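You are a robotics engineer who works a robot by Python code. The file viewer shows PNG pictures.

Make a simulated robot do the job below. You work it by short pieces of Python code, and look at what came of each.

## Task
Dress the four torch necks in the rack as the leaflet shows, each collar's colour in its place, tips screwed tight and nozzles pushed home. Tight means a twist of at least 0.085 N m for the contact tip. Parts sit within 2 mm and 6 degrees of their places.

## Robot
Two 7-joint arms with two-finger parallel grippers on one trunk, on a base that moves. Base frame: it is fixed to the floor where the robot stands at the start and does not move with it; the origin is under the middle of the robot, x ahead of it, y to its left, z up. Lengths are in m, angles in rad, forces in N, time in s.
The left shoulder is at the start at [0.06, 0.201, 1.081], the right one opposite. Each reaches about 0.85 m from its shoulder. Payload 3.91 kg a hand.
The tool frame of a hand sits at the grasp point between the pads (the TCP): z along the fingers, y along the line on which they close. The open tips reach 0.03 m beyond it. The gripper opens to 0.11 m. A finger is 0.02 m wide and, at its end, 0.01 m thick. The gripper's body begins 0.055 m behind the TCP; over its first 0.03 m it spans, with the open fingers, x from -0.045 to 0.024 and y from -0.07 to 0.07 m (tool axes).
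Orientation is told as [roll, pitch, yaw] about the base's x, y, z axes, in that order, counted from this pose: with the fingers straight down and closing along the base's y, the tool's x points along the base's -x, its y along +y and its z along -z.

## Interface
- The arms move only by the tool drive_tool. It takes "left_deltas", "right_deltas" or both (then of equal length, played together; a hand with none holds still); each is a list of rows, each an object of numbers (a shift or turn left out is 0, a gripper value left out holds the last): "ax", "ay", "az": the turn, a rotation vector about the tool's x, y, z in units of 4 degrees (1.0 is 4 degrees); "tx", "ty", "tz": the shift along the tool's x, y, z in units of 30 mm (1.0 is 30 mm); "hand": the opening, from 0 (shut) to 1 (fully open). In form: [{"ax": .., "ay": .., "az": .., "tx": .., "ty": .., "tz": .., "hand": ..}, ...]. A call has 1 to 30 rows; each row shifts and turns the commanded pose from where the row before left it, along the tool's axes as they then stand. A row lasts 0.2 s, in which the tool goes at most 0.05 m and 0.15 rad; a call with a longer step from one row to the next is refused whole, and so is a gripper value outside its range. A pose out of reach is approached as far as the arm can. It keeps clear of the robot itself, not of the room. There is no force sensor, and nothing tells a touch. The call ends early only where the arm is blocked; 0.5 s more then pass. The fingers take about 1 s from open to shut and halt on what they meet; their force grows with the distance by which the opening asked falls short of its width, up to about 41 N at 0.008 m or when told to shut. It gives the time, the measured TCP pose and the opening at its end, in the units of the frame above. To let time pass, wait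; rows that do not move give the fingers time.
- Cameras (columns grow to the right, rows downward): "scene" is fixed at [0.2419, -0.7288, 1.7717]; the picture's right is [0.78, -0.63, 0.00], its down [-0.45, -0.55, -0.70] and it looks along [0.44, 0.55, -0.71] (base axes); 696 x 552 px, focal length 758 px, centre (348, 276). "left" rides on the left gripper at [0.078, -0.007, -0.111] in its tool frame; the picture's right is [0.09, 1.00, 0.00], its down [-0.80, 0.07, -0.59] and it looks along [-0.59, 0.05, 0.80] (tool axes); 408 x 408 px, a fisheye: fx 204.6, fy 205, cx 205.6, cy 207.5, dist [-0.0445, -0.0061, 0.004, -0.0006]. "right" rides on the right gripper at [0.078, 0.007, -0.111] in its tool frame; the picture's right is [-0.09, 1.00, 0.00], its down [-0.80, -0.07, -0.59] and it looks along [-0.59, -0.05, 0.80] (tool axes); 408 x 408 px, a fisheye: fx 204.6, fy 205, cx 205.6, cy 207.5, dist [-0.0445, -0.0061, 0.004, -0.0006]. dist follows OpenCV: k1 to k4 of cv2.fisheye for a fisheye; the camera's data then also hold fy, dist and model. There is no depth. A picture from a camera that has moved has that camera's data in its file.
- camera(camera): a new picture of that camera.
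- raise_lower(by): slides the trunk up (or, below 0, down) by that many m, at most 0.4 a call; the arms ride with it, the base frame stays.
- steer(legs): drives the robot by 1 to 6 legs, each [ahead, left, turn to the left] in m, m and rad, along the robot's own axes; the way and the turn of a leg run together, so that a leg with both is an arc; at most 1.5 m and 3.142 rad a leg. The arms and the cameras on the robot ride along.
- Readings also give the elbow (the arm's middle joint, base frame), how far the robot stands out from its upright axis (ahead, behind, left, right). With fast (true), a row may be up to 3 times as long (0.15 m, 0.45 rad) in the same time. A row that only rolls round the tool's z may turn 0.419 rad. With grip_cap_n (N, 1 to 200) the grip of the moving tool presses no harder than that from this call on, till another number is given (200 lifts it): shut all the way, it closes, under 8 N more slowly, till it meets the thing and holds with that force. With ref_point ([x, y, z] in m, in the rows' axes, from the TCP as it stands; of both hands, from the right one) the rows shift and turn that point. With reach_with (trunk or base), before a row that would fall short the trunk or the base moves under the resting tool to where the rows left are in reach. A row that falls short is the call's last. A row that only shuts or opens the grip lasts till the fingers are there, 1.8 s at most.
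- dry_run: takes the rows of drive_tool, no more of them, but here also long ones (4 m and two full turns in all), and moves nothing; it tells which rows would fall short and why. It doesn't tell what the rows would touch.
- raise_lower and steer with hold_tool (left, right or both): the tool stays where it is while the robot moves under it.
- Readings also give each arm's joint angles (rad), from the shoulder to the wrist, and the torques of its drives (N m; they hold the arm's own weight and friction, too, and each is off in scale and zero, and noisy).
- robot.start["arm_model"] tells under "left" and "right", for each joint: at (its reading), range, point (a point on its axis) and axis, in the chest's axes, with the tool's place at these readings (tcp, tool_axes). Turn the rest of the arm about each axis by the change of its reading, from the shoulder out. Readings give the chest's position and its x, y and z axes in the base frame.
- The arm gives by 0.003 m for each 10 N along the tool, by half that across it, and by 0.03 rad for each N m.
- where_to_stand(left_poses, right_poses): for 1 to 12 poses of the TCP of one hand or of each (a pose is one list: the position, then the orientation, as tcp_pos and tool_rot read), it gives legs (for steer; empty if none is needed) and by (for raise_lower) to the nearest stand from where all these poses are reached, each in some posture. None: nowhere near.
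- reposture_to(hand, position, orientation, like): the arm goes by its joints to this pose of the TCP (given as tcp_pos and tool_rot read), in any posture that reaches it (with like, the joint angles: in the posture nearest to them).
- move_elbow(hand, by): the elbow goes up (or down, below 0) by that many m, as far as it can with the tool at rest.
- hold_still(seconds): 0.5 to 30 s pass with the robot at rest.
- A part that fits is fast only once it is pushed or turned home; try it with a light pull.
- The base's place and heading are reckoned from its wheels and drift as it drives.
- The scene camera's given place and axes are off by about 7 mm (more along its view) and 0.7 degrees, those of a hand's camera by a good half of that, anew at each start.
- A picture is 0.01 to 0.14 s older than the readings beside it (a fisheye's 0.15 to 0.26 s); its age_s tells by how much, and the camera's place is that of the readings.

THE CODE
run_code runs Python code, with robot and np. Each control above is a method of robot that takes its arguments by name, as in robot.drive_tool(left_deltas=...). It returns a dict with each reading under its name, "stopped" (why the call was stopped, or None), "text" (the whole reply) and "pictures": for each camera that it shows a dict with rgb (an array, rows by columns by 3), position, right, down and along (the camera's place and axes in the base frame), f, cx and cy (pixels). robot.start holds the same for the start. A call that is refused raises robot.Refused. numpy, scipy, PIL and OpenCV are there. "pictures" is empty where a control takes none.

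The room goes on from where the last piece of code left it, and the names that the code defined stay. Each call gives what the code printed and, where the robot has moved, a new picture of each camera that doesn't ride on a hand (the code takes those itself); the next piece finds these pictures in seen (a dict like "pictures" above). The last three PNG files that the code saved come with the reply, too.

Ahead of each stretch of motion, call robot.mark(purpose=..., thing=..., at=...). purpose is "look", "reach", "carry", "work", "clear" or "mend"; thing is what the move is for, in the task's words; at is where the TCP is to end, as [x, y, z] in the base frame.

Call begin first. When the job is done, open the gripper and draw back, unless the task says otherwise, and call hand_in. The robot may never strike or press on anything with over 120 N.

Request:
begin()

```text
The code runs in /workdir/runs/start0.
time: 0.0
left_tcp_pos: [0.3756, 0.036, 1.2489]
left_tool_rot: [-0.001, 0.003, -0.002]
left_finger_gap: 0.1101
left_joint angles: [-0.74, 0.337, -0.01, 1.309, -0.258, 1.728, 0.719]
left_joint torques: [-4.36, -8.78, 1.63, -4.43, 0.05, 0.05, 0.06]
left_elbow: [0.1421, 0.2389, 1.4047]
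right_tcp_pos: [0.3294, -0.1844, 1.2605]
right_tool_rot: [0.0, 0.002, -0.001]
right_finger_gap: 0.1098
right_joint angles: [-0.41, -0.014, 0.094, 1.529, -0.311, 1.791, 0.461]
right_joint torques: [-1.96, -3.14, 1.12, -5.91, 0.13, 0.02, 0.02]
right_elbow: [0.0572, -0.3183, 1.3983]
trunk travel left (down, up): [-0.525, 0.065]
robot x, y, heading: [-0.0023, -0.0007, 0.002]
stands out: [0.429, 0.287, 0.317, 0.396]
chest position: [0.0006, -0.0003, 1.0799]
chest axes: [[1.0, 0.0, -0.0012], [0.0, 1.0, 0.0004], [0.0012, -0.0004, 1.0]]
at 0 s; pictures: scene
```

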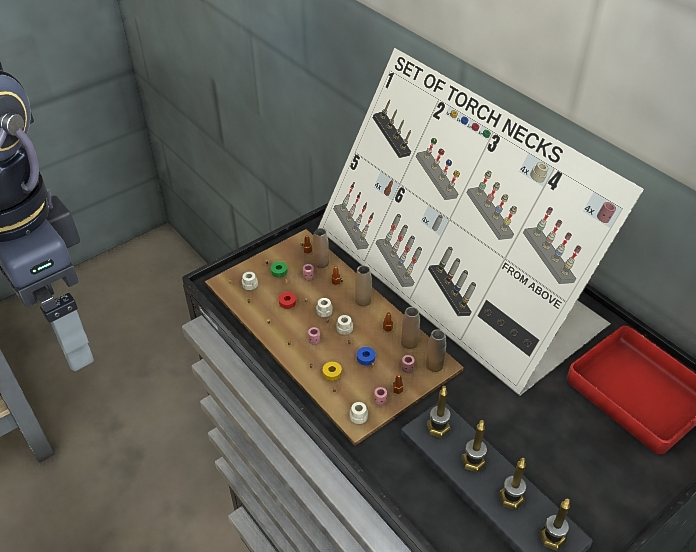

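```python
from PIL import Image
import json
print(robot.start.keys())
print(robot.start['arm_model'])
sc=robot.camera(camera='scene')
print(sc.keys()); print(sc['text'])
p=sc['pictures']['scene']; print({k:v for k,v in p.items() if k!='rgb'})
Image.fromarray(p['rgb']).crop((310,30,660,410)).resize((1400,1520),Image.LANCZOS).save('leaf.png')
L=robot.camera(camera='left')['pictures']['left'];R=robot.camera(camera='right')['pictures']['right']
print({k:v for k,v in L.items() if k!='rgb'});print({k:v for k,v in R.items() if k!='rgb'})
Image.fromarray(np.hstack([L['rgb'],R['rgb']])).resize((1632,816),Image.LANCZOS).save('hands.png')
Image.fromarray(p['rgb']).crop((190,210,620,552)).resize((1720,1368),Image.LANCZOS).save('parts.png')
```

```text
dict_keys(['stopped', 'text', 'time', 'left_tcp_pos', 'left_tool_rot', 'left_finger_gap', 'left_joint angles', 'left_joint torques', 'left_elbow', 'right_tcp_pos', 'right_tool_rot', 'right_finger_gap', 'right_joint angles', 'right_joint torques', 'right_elbow', 'trunk travel left (down, up)', 'robot x, y, heading', 'stands out', 'chest position', 'chest axes', 'pictures', 'arm_model'])
{'left': {'at': [-0.74072, 0.33772, -0.01065, 1.309, -0.25796, 1.72823, 0.71942], 'range': [[-2.25147, 2.25147], [-1.46608, 2.05949], [-2.56563, 2.56563], [0.03491, 2.6529], [-2.86234, 2.86234], [-2.00713, 2.00713], [-3.00197, 3.00197]], 'point': [[0.0589, 0.1466, -0.151], [0.0587, 0.2018, 0.0002], [0.0834, 0.2134, 0.0979], [0.141, 0.2403, 0.3258], [0.2151, 0.1754, 0.3416], [0.3727, 0.0373, 0.3751], [0.3728, 0.0373, 0.3051]], 'axis': [[-0.0011, 0.3433, 0.9392], [0.6751, 0.6932, -0.2525], [-0.2434, -0.1139, -0.9632], [0.6676, 0.7007, -0.2516], [-0.7426, 0.6508, -0.158], [0.6591, 0.7521, 0.0004], [-0.0012, 0.0005, 1.0]], 'slides': [False, False, False, False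, False, False, False], 'tcp': [0.3729, 0.0372, 0.1701], 'tool_axes': [[-1.0, 0.0001, -0.0012], [0.0001, 1.0, -0.0005], [0.0012, -0.0005, -1.0]]}, 'right': {'at': [-0.40945, -0.01449, 0.09512, 1.52926, -0.31119, 1.79053, 0.46077], 'range': [[-2.25147, 2.25147], [-1.46608, 2.05949], [-2.56563, 2.56563], [0.03491, 2.6529], [-2.86234, 2.86234], [-2.00713, 2.00713], [-3.00197, 3.00197]], 'point': [[0.0589, -0.1459, -0.1508], [0.0587, -0.201, 0.0004], [0.0573, -0.2363, 0.0954], [0.0539, -0.3186, 0.3172], [0.1411, -0.2752, 0.3391], [0.3265, -0.1831, 0.3855], [0.3266, -0.1831, 0.3155]], 'axis': [[0.0011, 0.3425, -0.9395], [-0.3984, 0.8619, 0.3138], [-0.0144, -0.3479, 0.9374], [-0.4837, 0.823, 0.298], [0.8738, 0.4343, 0.2189], [-0.4449, 0.8956, -0.0009], [0.0012, -0.0004, -1.0]], 'slides': [False, False, False, False, False, False, False], 'tcp': [0.3267, -0.1831, 0.1805], 'tool_axes': [[-1.0, -0.0003, -0.0012], [-0.0003, 1.0, -0.0004], [0.0012, -0.0004, -1.0]]}}
dict_keys(['stopped', 'text', 'taken', 'pictures'])
taken
{'position': array([ 0.2419, -0.7288,  1.7717]), 'right': array([ 0.7773, -0.6291,  0.    ]), 'down': array([-0.4466, -0.5518, -0.7043]), 'along': array([ 0.4431,  0.5475, -0.7099]), 'f': 758.3, 'cx': 348.0, 'cy': 276.0, 'age_s': 0.105}
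{'position': array([0.2962, 0.03  , 1.3625]), 'right': array([-0.0879,  0.9961, -0.0017]), 'down': array([0.8014, 0.0718, 0.5937]), 'along': array([ 0.5915,  0.0508, -0.8047]), 'f': 204.6, 'cx': 205.6, 'cy': 207.5, 'fy': 205.0, 'dist': array([-0.0445, -0.0061,  0.004 , -0.0006]), 'model': 'fisheye', 'age_s': 0.218}
{'position': array([ 0.2528, -0.1774,  1.3715]), 'right': array([8.680e-02, 9.963e-01, 7.000e-04]), 'down': array([ 0.8023, -0.0704,  0.5928]), 'along': array([ 0.5906, -0.0509, -0.8053]), 'f': 204.6, 'cx': 205.6, 'cy': 207.5, 'fy': 205.0, 'dist': array([-0.0445, -0.0061,  0.004 , -0.0006]), 'model': 'fisheye', 'age_s': 0.167}
at 0 s; pictures: leaf.png, hands.png, parts.png
```

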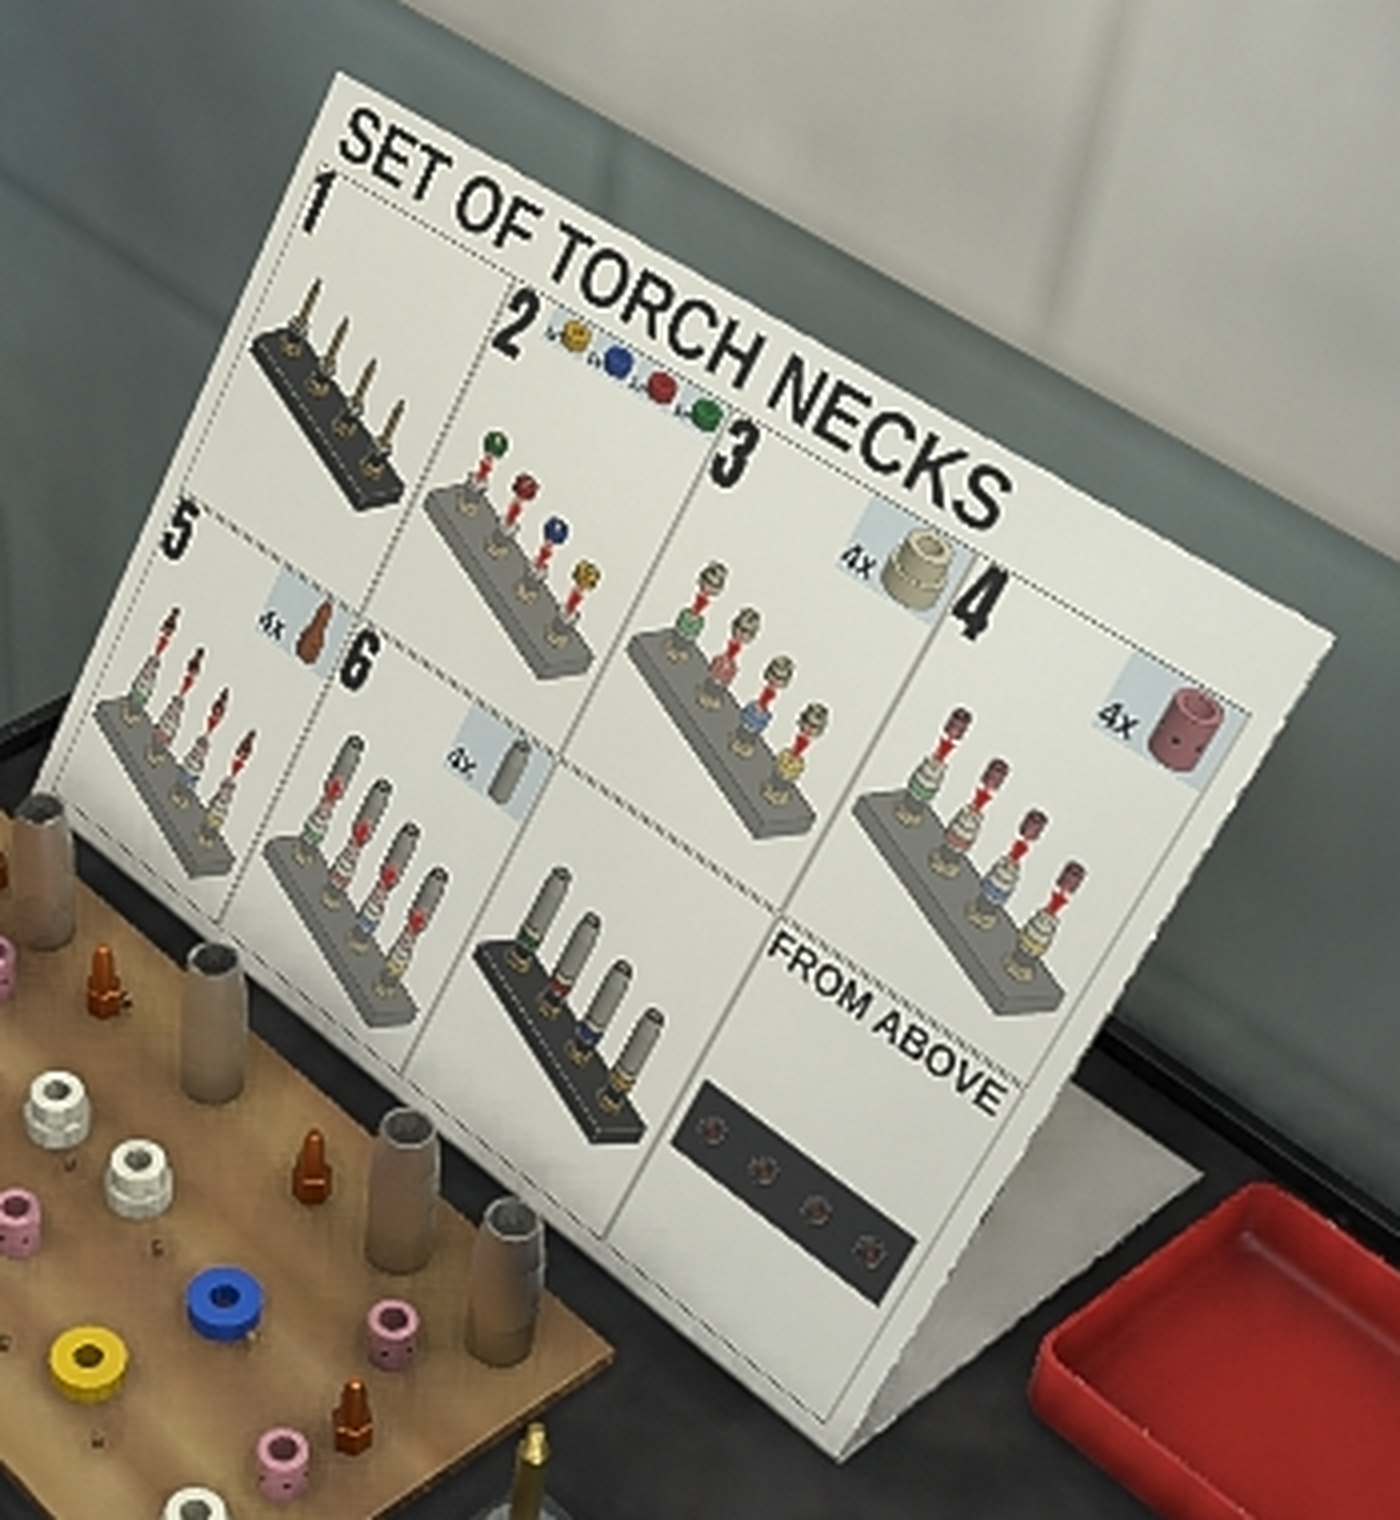

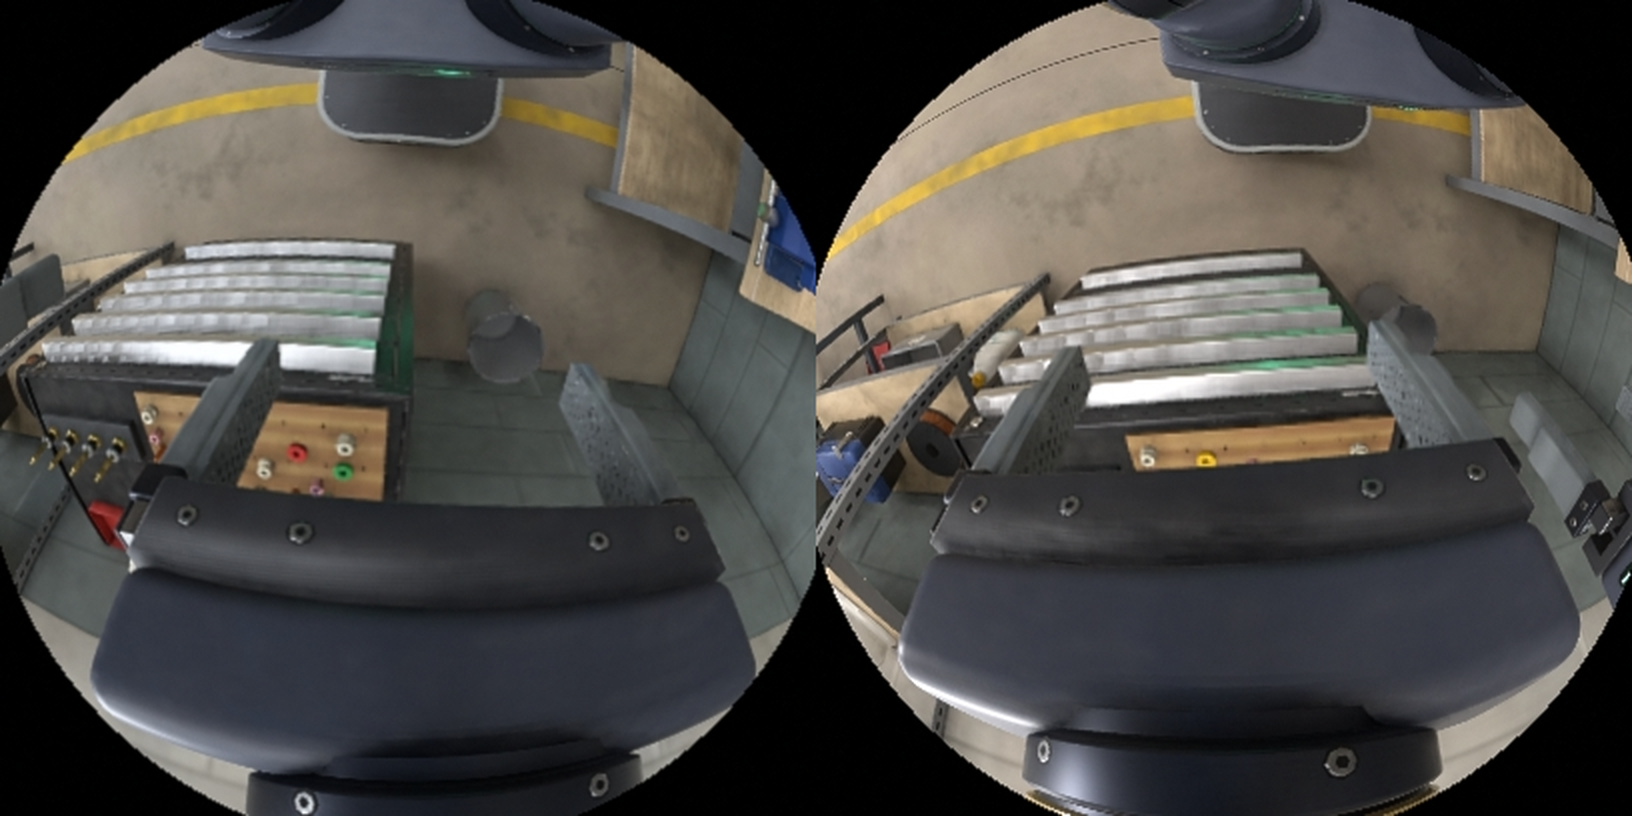

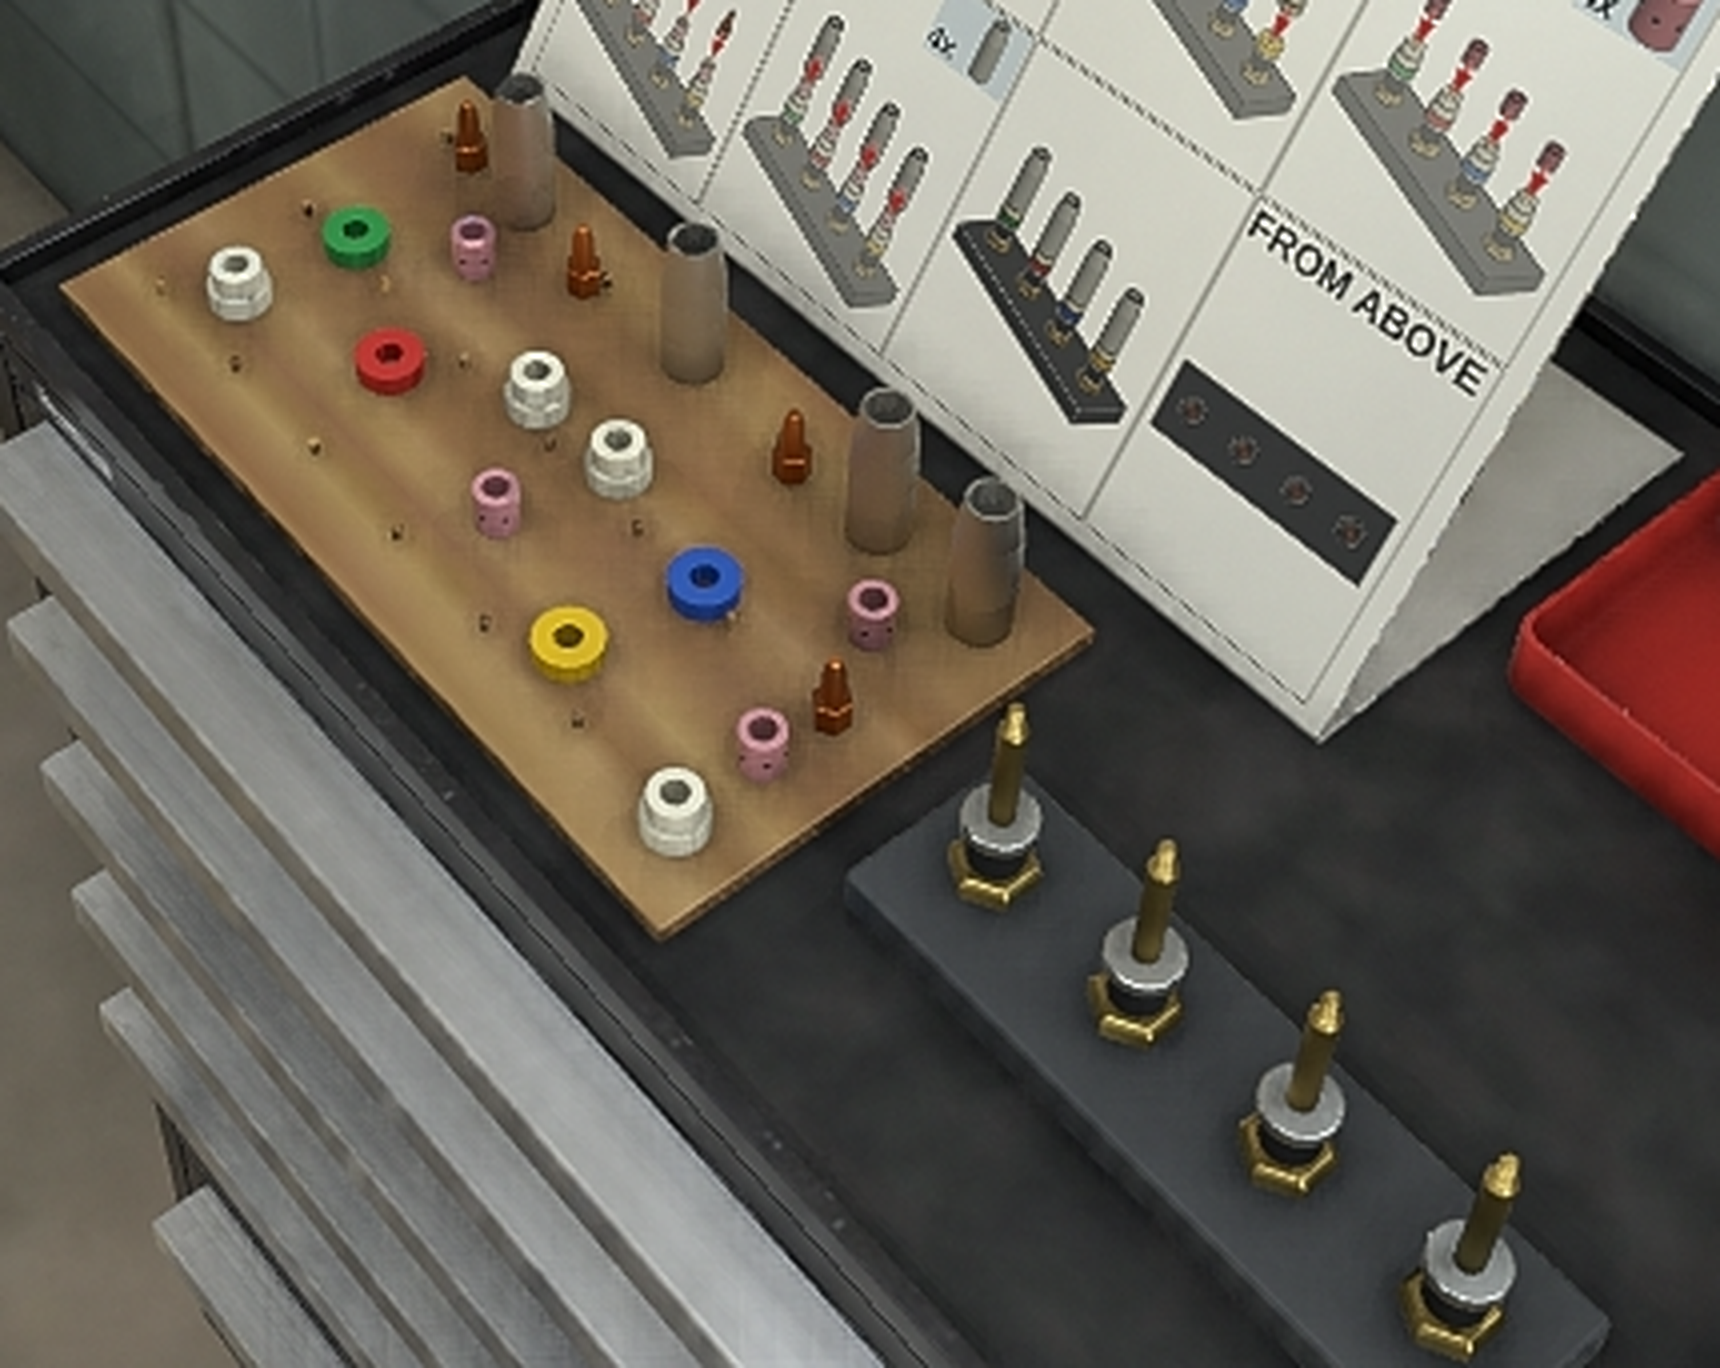

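```python
import cv2
from scipy.spatial.transform import Rotation as Rot
from scipy.optimize import least_squares
def ray(c,u,v):
    if c.get('model')=='fisheye':
        K=np.array([[c['f'],0,c['cx']],[0,c['fy'],c['cy']],[0,0,1.]])
        x,y=(u-c['cx'])/c['f'],(v-c['cy'])/c['fy']
        td=np.hypot(x,y); th=td; k=c['dist']
        for _ in range(20):
            th=td/(1+k[0]*th**2+k[1]*th**4+k[2]*th**6+k[3]*th**8)
        d=np.array([np.sin(th)*x/max(td,1e-9),np.sin(th)*y/max(td,1e-9),np.cos(th)])
    else:
        d=np.array([(u-c['cx'])/c['f'],(v-c['cy'])/c['f'],1.]); d/=np.linalg.norm(d)
    w=d[0]*np.array(c['right'])+d[1]*np.array(c['down'])+d[2]*np.array(c['along'])
    return np.array(c['position']),w/np.linalg.norm(w)
def proj(c,P):
    P=np.atleast_2d(P)-np.array(c['position'])
    x,y,z=P@c['right'],P@c['down'],P@c['along']
    if c.get('model')=='fisheye':
        r=np.hypot(x,y); th=np.arctan2(r,z); k=c['dist']
        td=th*(1+k[0]*th**2+k[1]*th**4+k[2]*th**6+k[3]*th**8)
        return np.stack([c['cx']+c['f']*td*x/np.maximum(r,1e-12),c['cy']+c['fy']*td*y/np.maximum(r,1e-12)],1)
    return np.stack([c['cx']+c['f']*x/z,c['cy']+c['f']*y/z],1)
def tri(rs):
    A=np.zeros((3,3));b=np.zeros(3)
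    for o,d in rs:
        M=np.eye(3)-np.outer(d,d);A+=M;b+=M@o
    P=np.linalg.solve(A,b)
    return P,[np.linalg.norm(np.cross(P-o,d)) for o,d in rs]
def onz(c,u,v,z):
    o,d=ray(c,u,v); return o+d*(z-o[2])/d[2]
S0=p; L0=L; R0=R
def sp(x,y): return (190+(x+.5)/4-.5,210+(y+.5)/4-.5)
def hp(x,y): return ((x+.5)/2-.5,(y+.5)/2-.5)
for n,a,b in [('green',(356,230),(344,471)),('red',(389,353),(297,453)),('white',(237,265),(345,445)),('white2',(537,371),(264,469)),('white4',(675,793),(149,415)),('corner',(61,287),(388,408)),('corner2',(659,935),(134,392)),('neck1',(1016,708),(97,480)),('neck4',(1506,1157),(31,463))]:
    print(n,tri([ray(S0,*sp(*a)),ray(L0,*hp(*b))]))
src=np.float32([[337,71],[1335,636],[840,1463],[30,800]])/4+np.float32([310,30])
dst=np.float32([[0,0],[1800,0],[1800,1300],[0,1300]])
H=cv2.getPerspectiveTransform(src,dst)
Image.fromarray(cv2.warpPerspective(S0['rgb'],H,(1800,1300),flags=cv2.INTER_CUBIC)).save('leaf.png')
```

```text
green (array([ 0.67614411, -0.02868222,  0.97308121]), [np.float64(0.004693875991780252), np.float64(0.004693875991780671)])
red (array([ 0.64793872, -0.09008769,  0.97558959]), [np.float64(0.005063479997811752), np.float64(0.00506347999781174)])
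white (array([ 0.62538575, -0.02484709,  0.98108434]), [np.float64(0.0029211715749867446), np.float64(0.0029211715749867086)])
white2 (array([ 0.67761696, -0.13809111,  0.98390092]), [np.float64(0.0033521447084821888), np.float64(0.003352144708482086)])
white4 (array([ 0.60253761, -0.30693811,  0.98228597]), [np.float64(0.0037408050499930985), np.float64(0.003740805049993125)])
corner (array([0.57813321, 0.02499047, 0.96120236]), [np.float64(0.0037293388055524516), np.float64(0.0037293388055524702)])
corner2 (array([ 0.57403273, -0.33575672,  0.9673694 ]), [np.float64(0.005528904020464329), np.float64(0.005528904020464243)])
neck1 (array([ 0.66200305, -0.38852914,  1.06456178]), [np.float64(0.005354357510100372), np.float64(0.005354357510100363)])
neck4 (array([ 0.65945033, -0.56981188,  1.06720407]), [np.float64(0.005486204208501628), np.float64(0.005486204208501842)])
at 0 s; pictures: leaf.png
```

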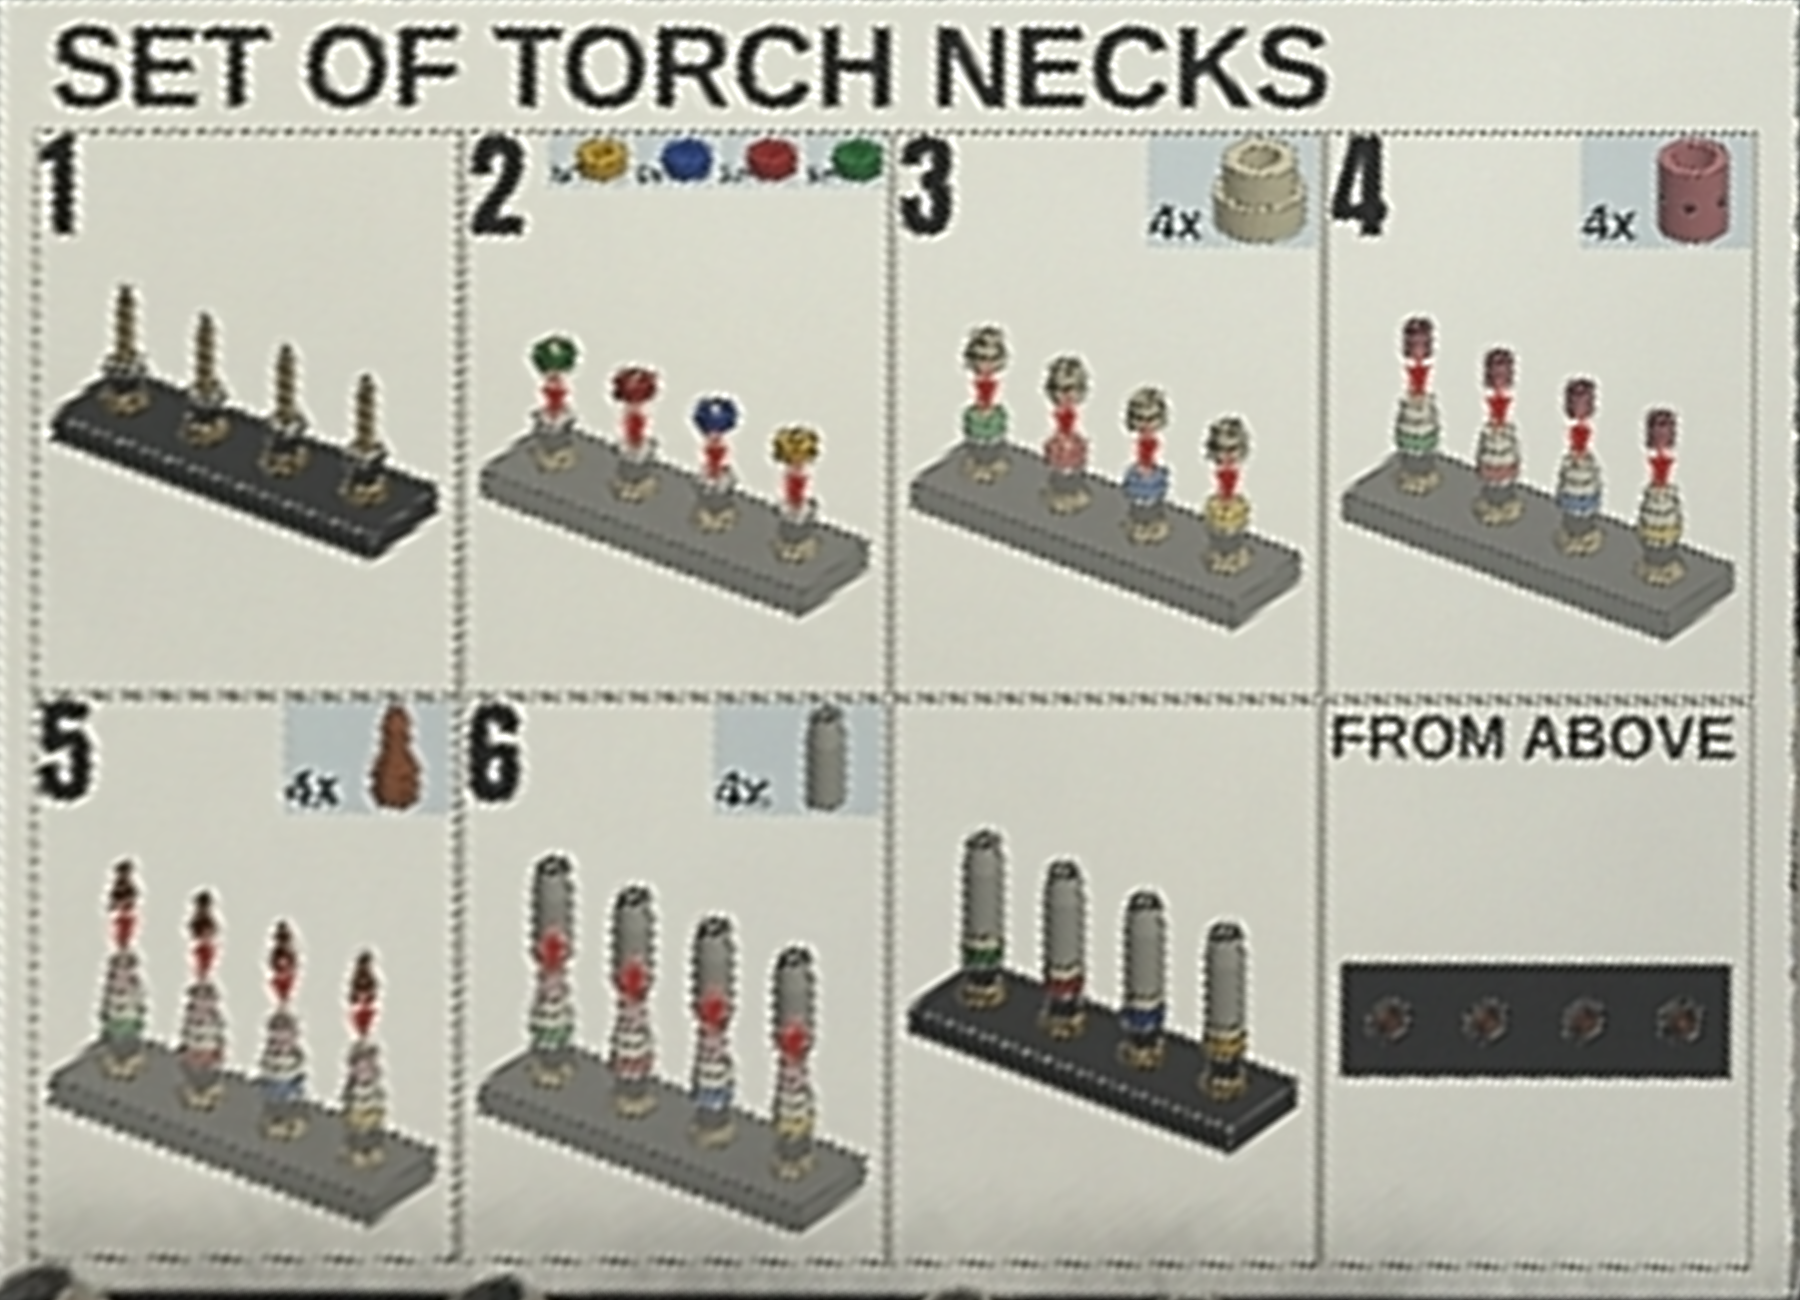

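```python
zb=0.963
tops={'green':((356,230),.010),'red':((389,353),.010),'blue':((704,575),.010),'yellow':((568,636),.010),
'w1':((237,265),.02),'w2':((537,371),.02),'w3':((618,440),.02),'w4':((675,793),.02),
'p1':((473,231),.02),'p2':((496,486),.02),'p3':((873,599),.02),'p4':((763,727),.02),
't1':((469,105),.032),'t2':((584,228),.032),'t3':((795,413),.032),'t4':((835,662),.032),
'n1':((521,90),.07),'n2':((695,239),.07),'n3':((888,407),.07),'n4':((993,497),.07)}
for k,(uv,h) in tops.items(): print(k,onz(S0,*sp(*uv),zb+h).round(4))
for k,uv in {'n1b':(524,207),'n2b':(692,360),'n3b':(878,529),'n4b':(979,622),'t1b':(470,160),'t2b':(584,286),'t3b':(792,471),'t4b':(833,722),'c1':(61,287),'c2':(659,935),'c3':(1094,632),'c4':(465,76)}.items(): print(k,onz(S0,*sp(*uv),zb).round(4))
print('leaf bottom',onz(S0,*sp(1320,742),0.957),onz(S0,*sp(513,57),0.957))
for uv in [(1016,708),(1167,845),(1329,996),(1506,1157)]: print(onz(S0,*sp(*uv),1.065))
for z in (1.15,1.2,1.25): print(z,onz(S0,394,47.7,z),onz(S0,643.7,189,z))
print('front edge',onz(S0,183,326,0.92),onz(S0,185,278,0.97),onz(S0,430,552,0.97))
poses=[[0.74,0.0,0.995,0,0,0],[0.6,-0.02,0.995,0,0,0],[0.6,-0.31,0.995,0,0,0],[0.66,-0.57,1.03,0,0,0],[0.66,-0.57,1.2,0,0,0],[0.74,-0.02,1.15,0,0,0]]
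r=robot.where_to_stand(right_poses=poses); print(r['text'])
```

```text
green [ 0.6713 -0.0327  0.973 ]
red [ 0.6439 -0.0919  0.973 ]
blue [ 0.6665 -0.2419  0.973 ]
yellow [ 0.615  -0.2334  0.973 ]
w1 [ 0.6214 -0.0289  0.983 ]
w2 [ 0.6745 -0.1399  0.983 ]
w3 [ 0.6764 -0.1834  0.983 ]
w4 [ 0.5982 -0.3091  0.983 ]
p1 [ 0.6993 -0.0691  0.983 ]
p2 [ 0.6309 -0.1735  0.983 ]
p3 [ 0.6981 -0.2909  0.983 ]
p4 [ 0.6361 -0.3073  0.983 ]
t1 [ 0.7322 -0.0235  0.995 ]
t2 [ 0.7248 -0.1034  0.995 ]
t3 [ 0.7249 -0.2203  0.995 ]
t4 [ 0.6645 -0.3089  0.995 ]
n1 [ 0.7278 -0.0634  1.033 ]
n2 [ 0.7276 -0.1624  1.033 ]
n3 [ 0.7267 -0.2624  1.033 ]
n4 [ 0.7267 -0.3121  1.033 ]
n1b [ 0.7339 -0.0542  0.963 ]
n2b [ 0.7327 -0.1562  0.963 ]
n3b [ 0.7316 -0.258   0.963 ]
n4b [ 0.7307 -0.3095  0.963 ]
t1b [ 0.7336 -0.0202  0.963 ]
t2b [ 0.7255 -0.1019  0.963 ]
t3b [ 0.7259 -0.2194  0.963 ]
t4b [ 0.6651 -0.3095  0.963 ]
c1 [0.5736 0.0204 0.963 ]
c2 [ 0.57   -0.3359  0.963 ]
c3 [ 0.7578 -0.3368  0.963 ]
c4 [0.7615 0.0204 0.963 ]
leaf bottom [ 0.78685902 -0.41263535  0.957     ] [0.78740774 0.02300821 0.957     ]
[ 0.6558151  -0.39167336  1.065     ]
[ 0.65572525 -0.45143945  1.065     ]
[ 0.65472142 -0.51156607  1.065     ]
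[ 0.65457937 -0.57129214  1.065     ]
1.15 [1.02200642 0.11468966 1.15      ] [ 1.0299731  -0.36760669  1.15      ]
1.2 [0.95926664 0.0468523  1.2       ] [ 0.96659261 -0.39665554  1.2       ]
1.25 [ 0.89652686 -0.02098505  1.25      ] [ 0.90321211 -0.42570438  1.25      ]
front edge [5.17247600e-01 9.04464137e-04 9.20000000e-01] [0.55146832 0.03856265 0.97      ] [ 0.54441481 -0.4976177   0.97      ]
legs: [[0.225, -0.15, 0.0], [0.0, 0.0, 0.524]]
by: 0.0
at 0 s; pictures: scene
```

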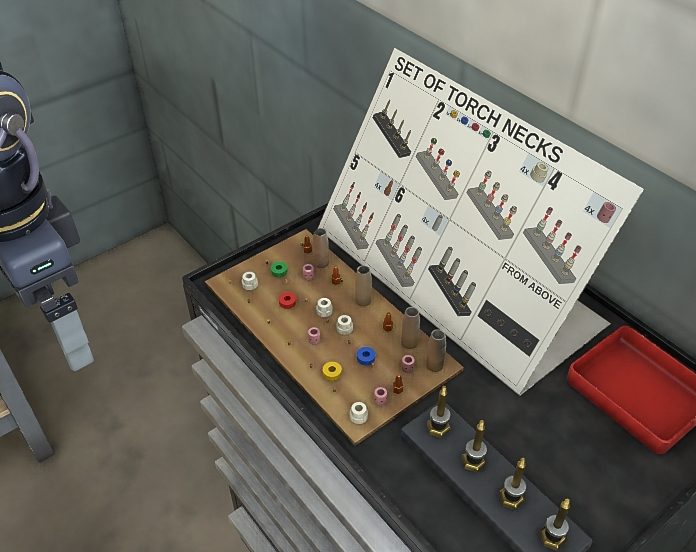

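```python
def hpR(x,y): return ((x-816+.5)/2-.5,(y+.5)/2-.5)
for z in (0.0,0.15,0.3):
    print(z,'base front',onz(L0,*hp(410,144),z).round(3),onz(R0,*hpR(1285,152),z).round(3),'sides',onz(L0,*hp(320,100),z).round(3),onz(L0,*hp(501,100),z).round(3))
print('handle top',tri([ray(L0,*hp(377,349)),ray(S0,183,326)]))
print('handle low',tri([ray(L0,*hp(395,245)),ray(R0,*hpR(1301,253))]))
print('chest foot',onz(L0,*hp(412,243),0.1))
AM=robot.start['arm_model']
def fk(q,side='right',full=False):
    m=AM[side]; Rm=np.eye(3); t=np.zeros(3); pts=[]
    for i in range(7):
        a=np.array(m['axis'][i]);a=a/np.linalg.norm(a);p0=np.array(m['point'][i])
        pts.append(Rm@p0+t)
        Ri=Rot.from_rotvec(a*(q[i]-m['at'][i])).as_matrix()
        t=Rm@(p0-Ri@p0)+t; Rm=Rm@Ri
    P=Rm@np.array(m['tcp'])+t; T=Rm@np.array(m['tool_axes']).T
    return (P,T,pts) if full else (P,T)
RD=np.diag([-1.,1,-1])
def Rof(rpy): return Rot.from_euler('xyz',rpy).as_matrix()@RD
def rpyof(T): return Rot.from_matrix(T@RD).as_euler('xyz')
def ik(P,T,q0,side='right'):
    rg=np.array(AM[side]['range'])
    def f(q):
        p_,t_=fk(q,side); return np.r_[p_-P,0.3*Rot.from_matrix(t_@T.T).as_rotvec(),0.002*(q-q0)]
    s=least_squares(f,np.clip(q0,rg[:,0]+.06,rg[:,1]-.06),bounds=(rg[:,0]+.05,rg[:,1]-.05)); return s.x,np.linalg.norm(s.fun[:6])
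q0=np.array(AM['right']['at'])
for bx,by,bz in [(0.17,-0.08,0.0),(0.17,-0.08,0.05),(0.15,-0.12,0.05)]:
    print(bx,by,bz)
    for P in [[0.735,-0.02,0.995],[0.735,-0.02,1.10],[0.6,-0.31,0.995],[0.655,-0.39,1.2],[0.655,-0.57,1.03],[0.655,-0.57,1.2]]:
        q,e=ik(np.array(P)-[bx,by,1.08+bz],RD,q0); print(P,q.round(2),round(e,4),(fk(q,full=True)[2][3]+[bx,by,1.08+bz]).round(2))
```

```text
0.0 base front [0.241 0.017 0.   ] [0.233 0.009 0.   ] sides [ 0.086 -0.283  0.   ] [0.037 0.289 0.   ]
0.15 base front [0.247 0.019 0.15 ] [ 0.235 -0.011  0.15 ] sides [ 0.109 -0.249  0.15 ] [0.065 0.26  0.15 ]
0.3 base front [0.253 0.02  0.3  ] [ 0.237 -0.031  0.3  ] sides [ 0.132 -0.214  0.3  ] [0.094 0.232 0.3  ]
handle top (array([0.52265379, 0.00629278, 0.91649049]), [np.float64(0.00418943088181865), np.float64(0.004189430881818595)])
handle low (array([0.53951572, 0.00484934, 0.2447693 ]), [np.float64(0.005348003669294492), np.float64(0.005348003669294539)])
chest foot [0.56627438 0.05254427 0.1       ]
0.17 -0.08 0.0
[0.735, -0.02, 0.995] [-0.49  1.09  0.06  0.92 -0.36  1.33  0.64] 0.0 [ 0.49 -0.2   1.28]
[0.735, -0.02, 1.1] [-0.54  1.04  0.07  0.69 -0.35  1.61  0.6 ] 0.0001 [ 0.48 -0.2   1.29]
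[0.6, -0.31, 0.995] [-0.07  0.38 -0.04  1.85 -0.41  0.96  0.28] 0.0 [ 0.35 -0.38  1.38]
[0.655, -0.39, 1.2] [-0.04  0.35 -0.03  1.14 -0.34  1.65 -0.02] 0.0 [ 0.34 -0.39  1.38]
[0.655, -0.57, 1.03] [ 0.44  0.53 -0.06  1.19 -0.29  1.26 -0.42] 0.0 [ 0.38 -0.45  1.33]
[0.655, -0.57, 1.2] [ 0.35  0.5  -0.03  0.72 -0.32  1.78 -0.46] 0.0001 [ 0.38 -0.43  1.34]
0.17 -0.08 0.05
[0.735, -0.02, 0.995] [-0.47  1.15  0.05  0.98 -0.37  1.21  0.66] 0.0 [ 0.5  -0.2   1.31]
[0.735, -0.02, 1.1] [-0.52  1.05  0.06  0.82 -0.35  1.47  0.63] 0.0 [ 0.48 -0.2   1.34]
[0.6, -0.31, 0.995] [-0.03  0.48 -0.04  1.9  -0.46  0.82  0.31] 0.0 [ 0.38 -0.38  1.41]
[0.655, -0.39, 1.2] [-0.01  0.35 -0.05  1.29 -0.33  1.49 -0.01] 0.0 [ 0.34 -0.39  1.43]
[0.655, -0.57, 1.03] [ 0.48  0.59 -0.04  1.26 -0.31  1.14 -0.4 ] 0.0 [ 0.39 -0.46  1.37]
[0.655, -0.57, 1.2] [ 0.36  0.48 -0.06  0.91 -0.29  1.61 -0.44] 0.0 [ 0.37 -0.44  1.39]
0.15 -0.12 0.05
[0.735, -0.02, 0.995] [-0.51  1.3   0.05  0.7  -0.36  1.34  0.65] 0.0001 [ 0.49 -0.2   1.27]
[0.735, -0.02, 1.1] [-0.56  1.24  0.06  0.49 -0.35  1.61  0.61] 0.0001 [ 0.48 -0.2   1.29]
[0.6, -0.31, 0.995] [-0.1   0.55 -0.02  1.83 -0.46  0.85  0.41] 0.0 [ 0.39 -0.4   1.41]
[0.655, -0.39, 1.2] [-0.07  0.42 -0.01  1.24 -0.35  1.51  0.09] 0.0 [ 0.34 -0.42  1.42]
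[0.655, -0.57, 1.03] [ 0.4   0.6  -0.03  1.28 -0.33  1.14 -0.3 ] 0.0 [ 0.38 -0.49  1.37]
[0.655, -0.57, 1.2] [ 0.28  0.49 -0.04  0.94 -0.31  1.6  -0.34] 0.0 [ 0.36 -0.46  1.4 ]
at 0 s; pictures: none, as the robot has not moved
```

```python
robot.mark(purpose='reach',thing='collars on the parts board',at=[0.50,-0.264,1.26])
r=robot.steer(legs=[[0.17,-0.08,0.0]]); print(r['text'])
def cam(n): return robot.camera(camera=n)['pictures'][n]
L1=cam('left');R1=cam('right');S1=cam('scene')
Image.fromarray(L1['rgb']).resize((1632,1632),Image.LANCZOS).save('l.png')
Image.fromarray(R1['rgb']).resize((1632,1632),Image.LANCZOS).save('r.png')
last=r
```

```text
time: 1.9
left_tcp_pos: [0.5458, -0.046, 1.2501]
left_tool_rot: [0.002, 0.004, -0.002]
left_finger_gap: 0.1101
left_joint angles: [-0.74, 0.339, -0.01, 1.307, -0.257, 1.73, 0.719]
left_joint torques: [-4.85, -9.8, 1.51, -4.15, 0.05, 0.11, 0.1]
left_elbow: [0.3116, 0.1584, 1.4074]
right_tcp_pos: [0.4995, -0.2665, 1.2603]
right_tool_rot: [-0.001, 0.002, -0.003]
right_finger_gap: 0.1098
right_joint angles: [-0.408, -0.012, 0.094, 1.527, -0.311, 1.792, 0.461]
right_joint torques: [-2.04, -3.89, 1.14, -5.81, 0.12, 0.12, 0.07]
right_elbow: [0.2229, -0.3987, 1.3978]
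trunk travel left (down, up): [-0.525, 0.065]
robot x, y, heading: [0.1677, -0.0831, -0.008]
stands out: [0.43, 0.287, 0.316, 0.396]
chest position: [0.1708, -0.0822, 1.0812]
chest axes: [[1.0, -0.0032, -0.0017], [0.0032, 1.0, 0.0006], [0.0017, -0.0006, 1.0]]
at 2 s; pictures: scene, l.png, r.png
```

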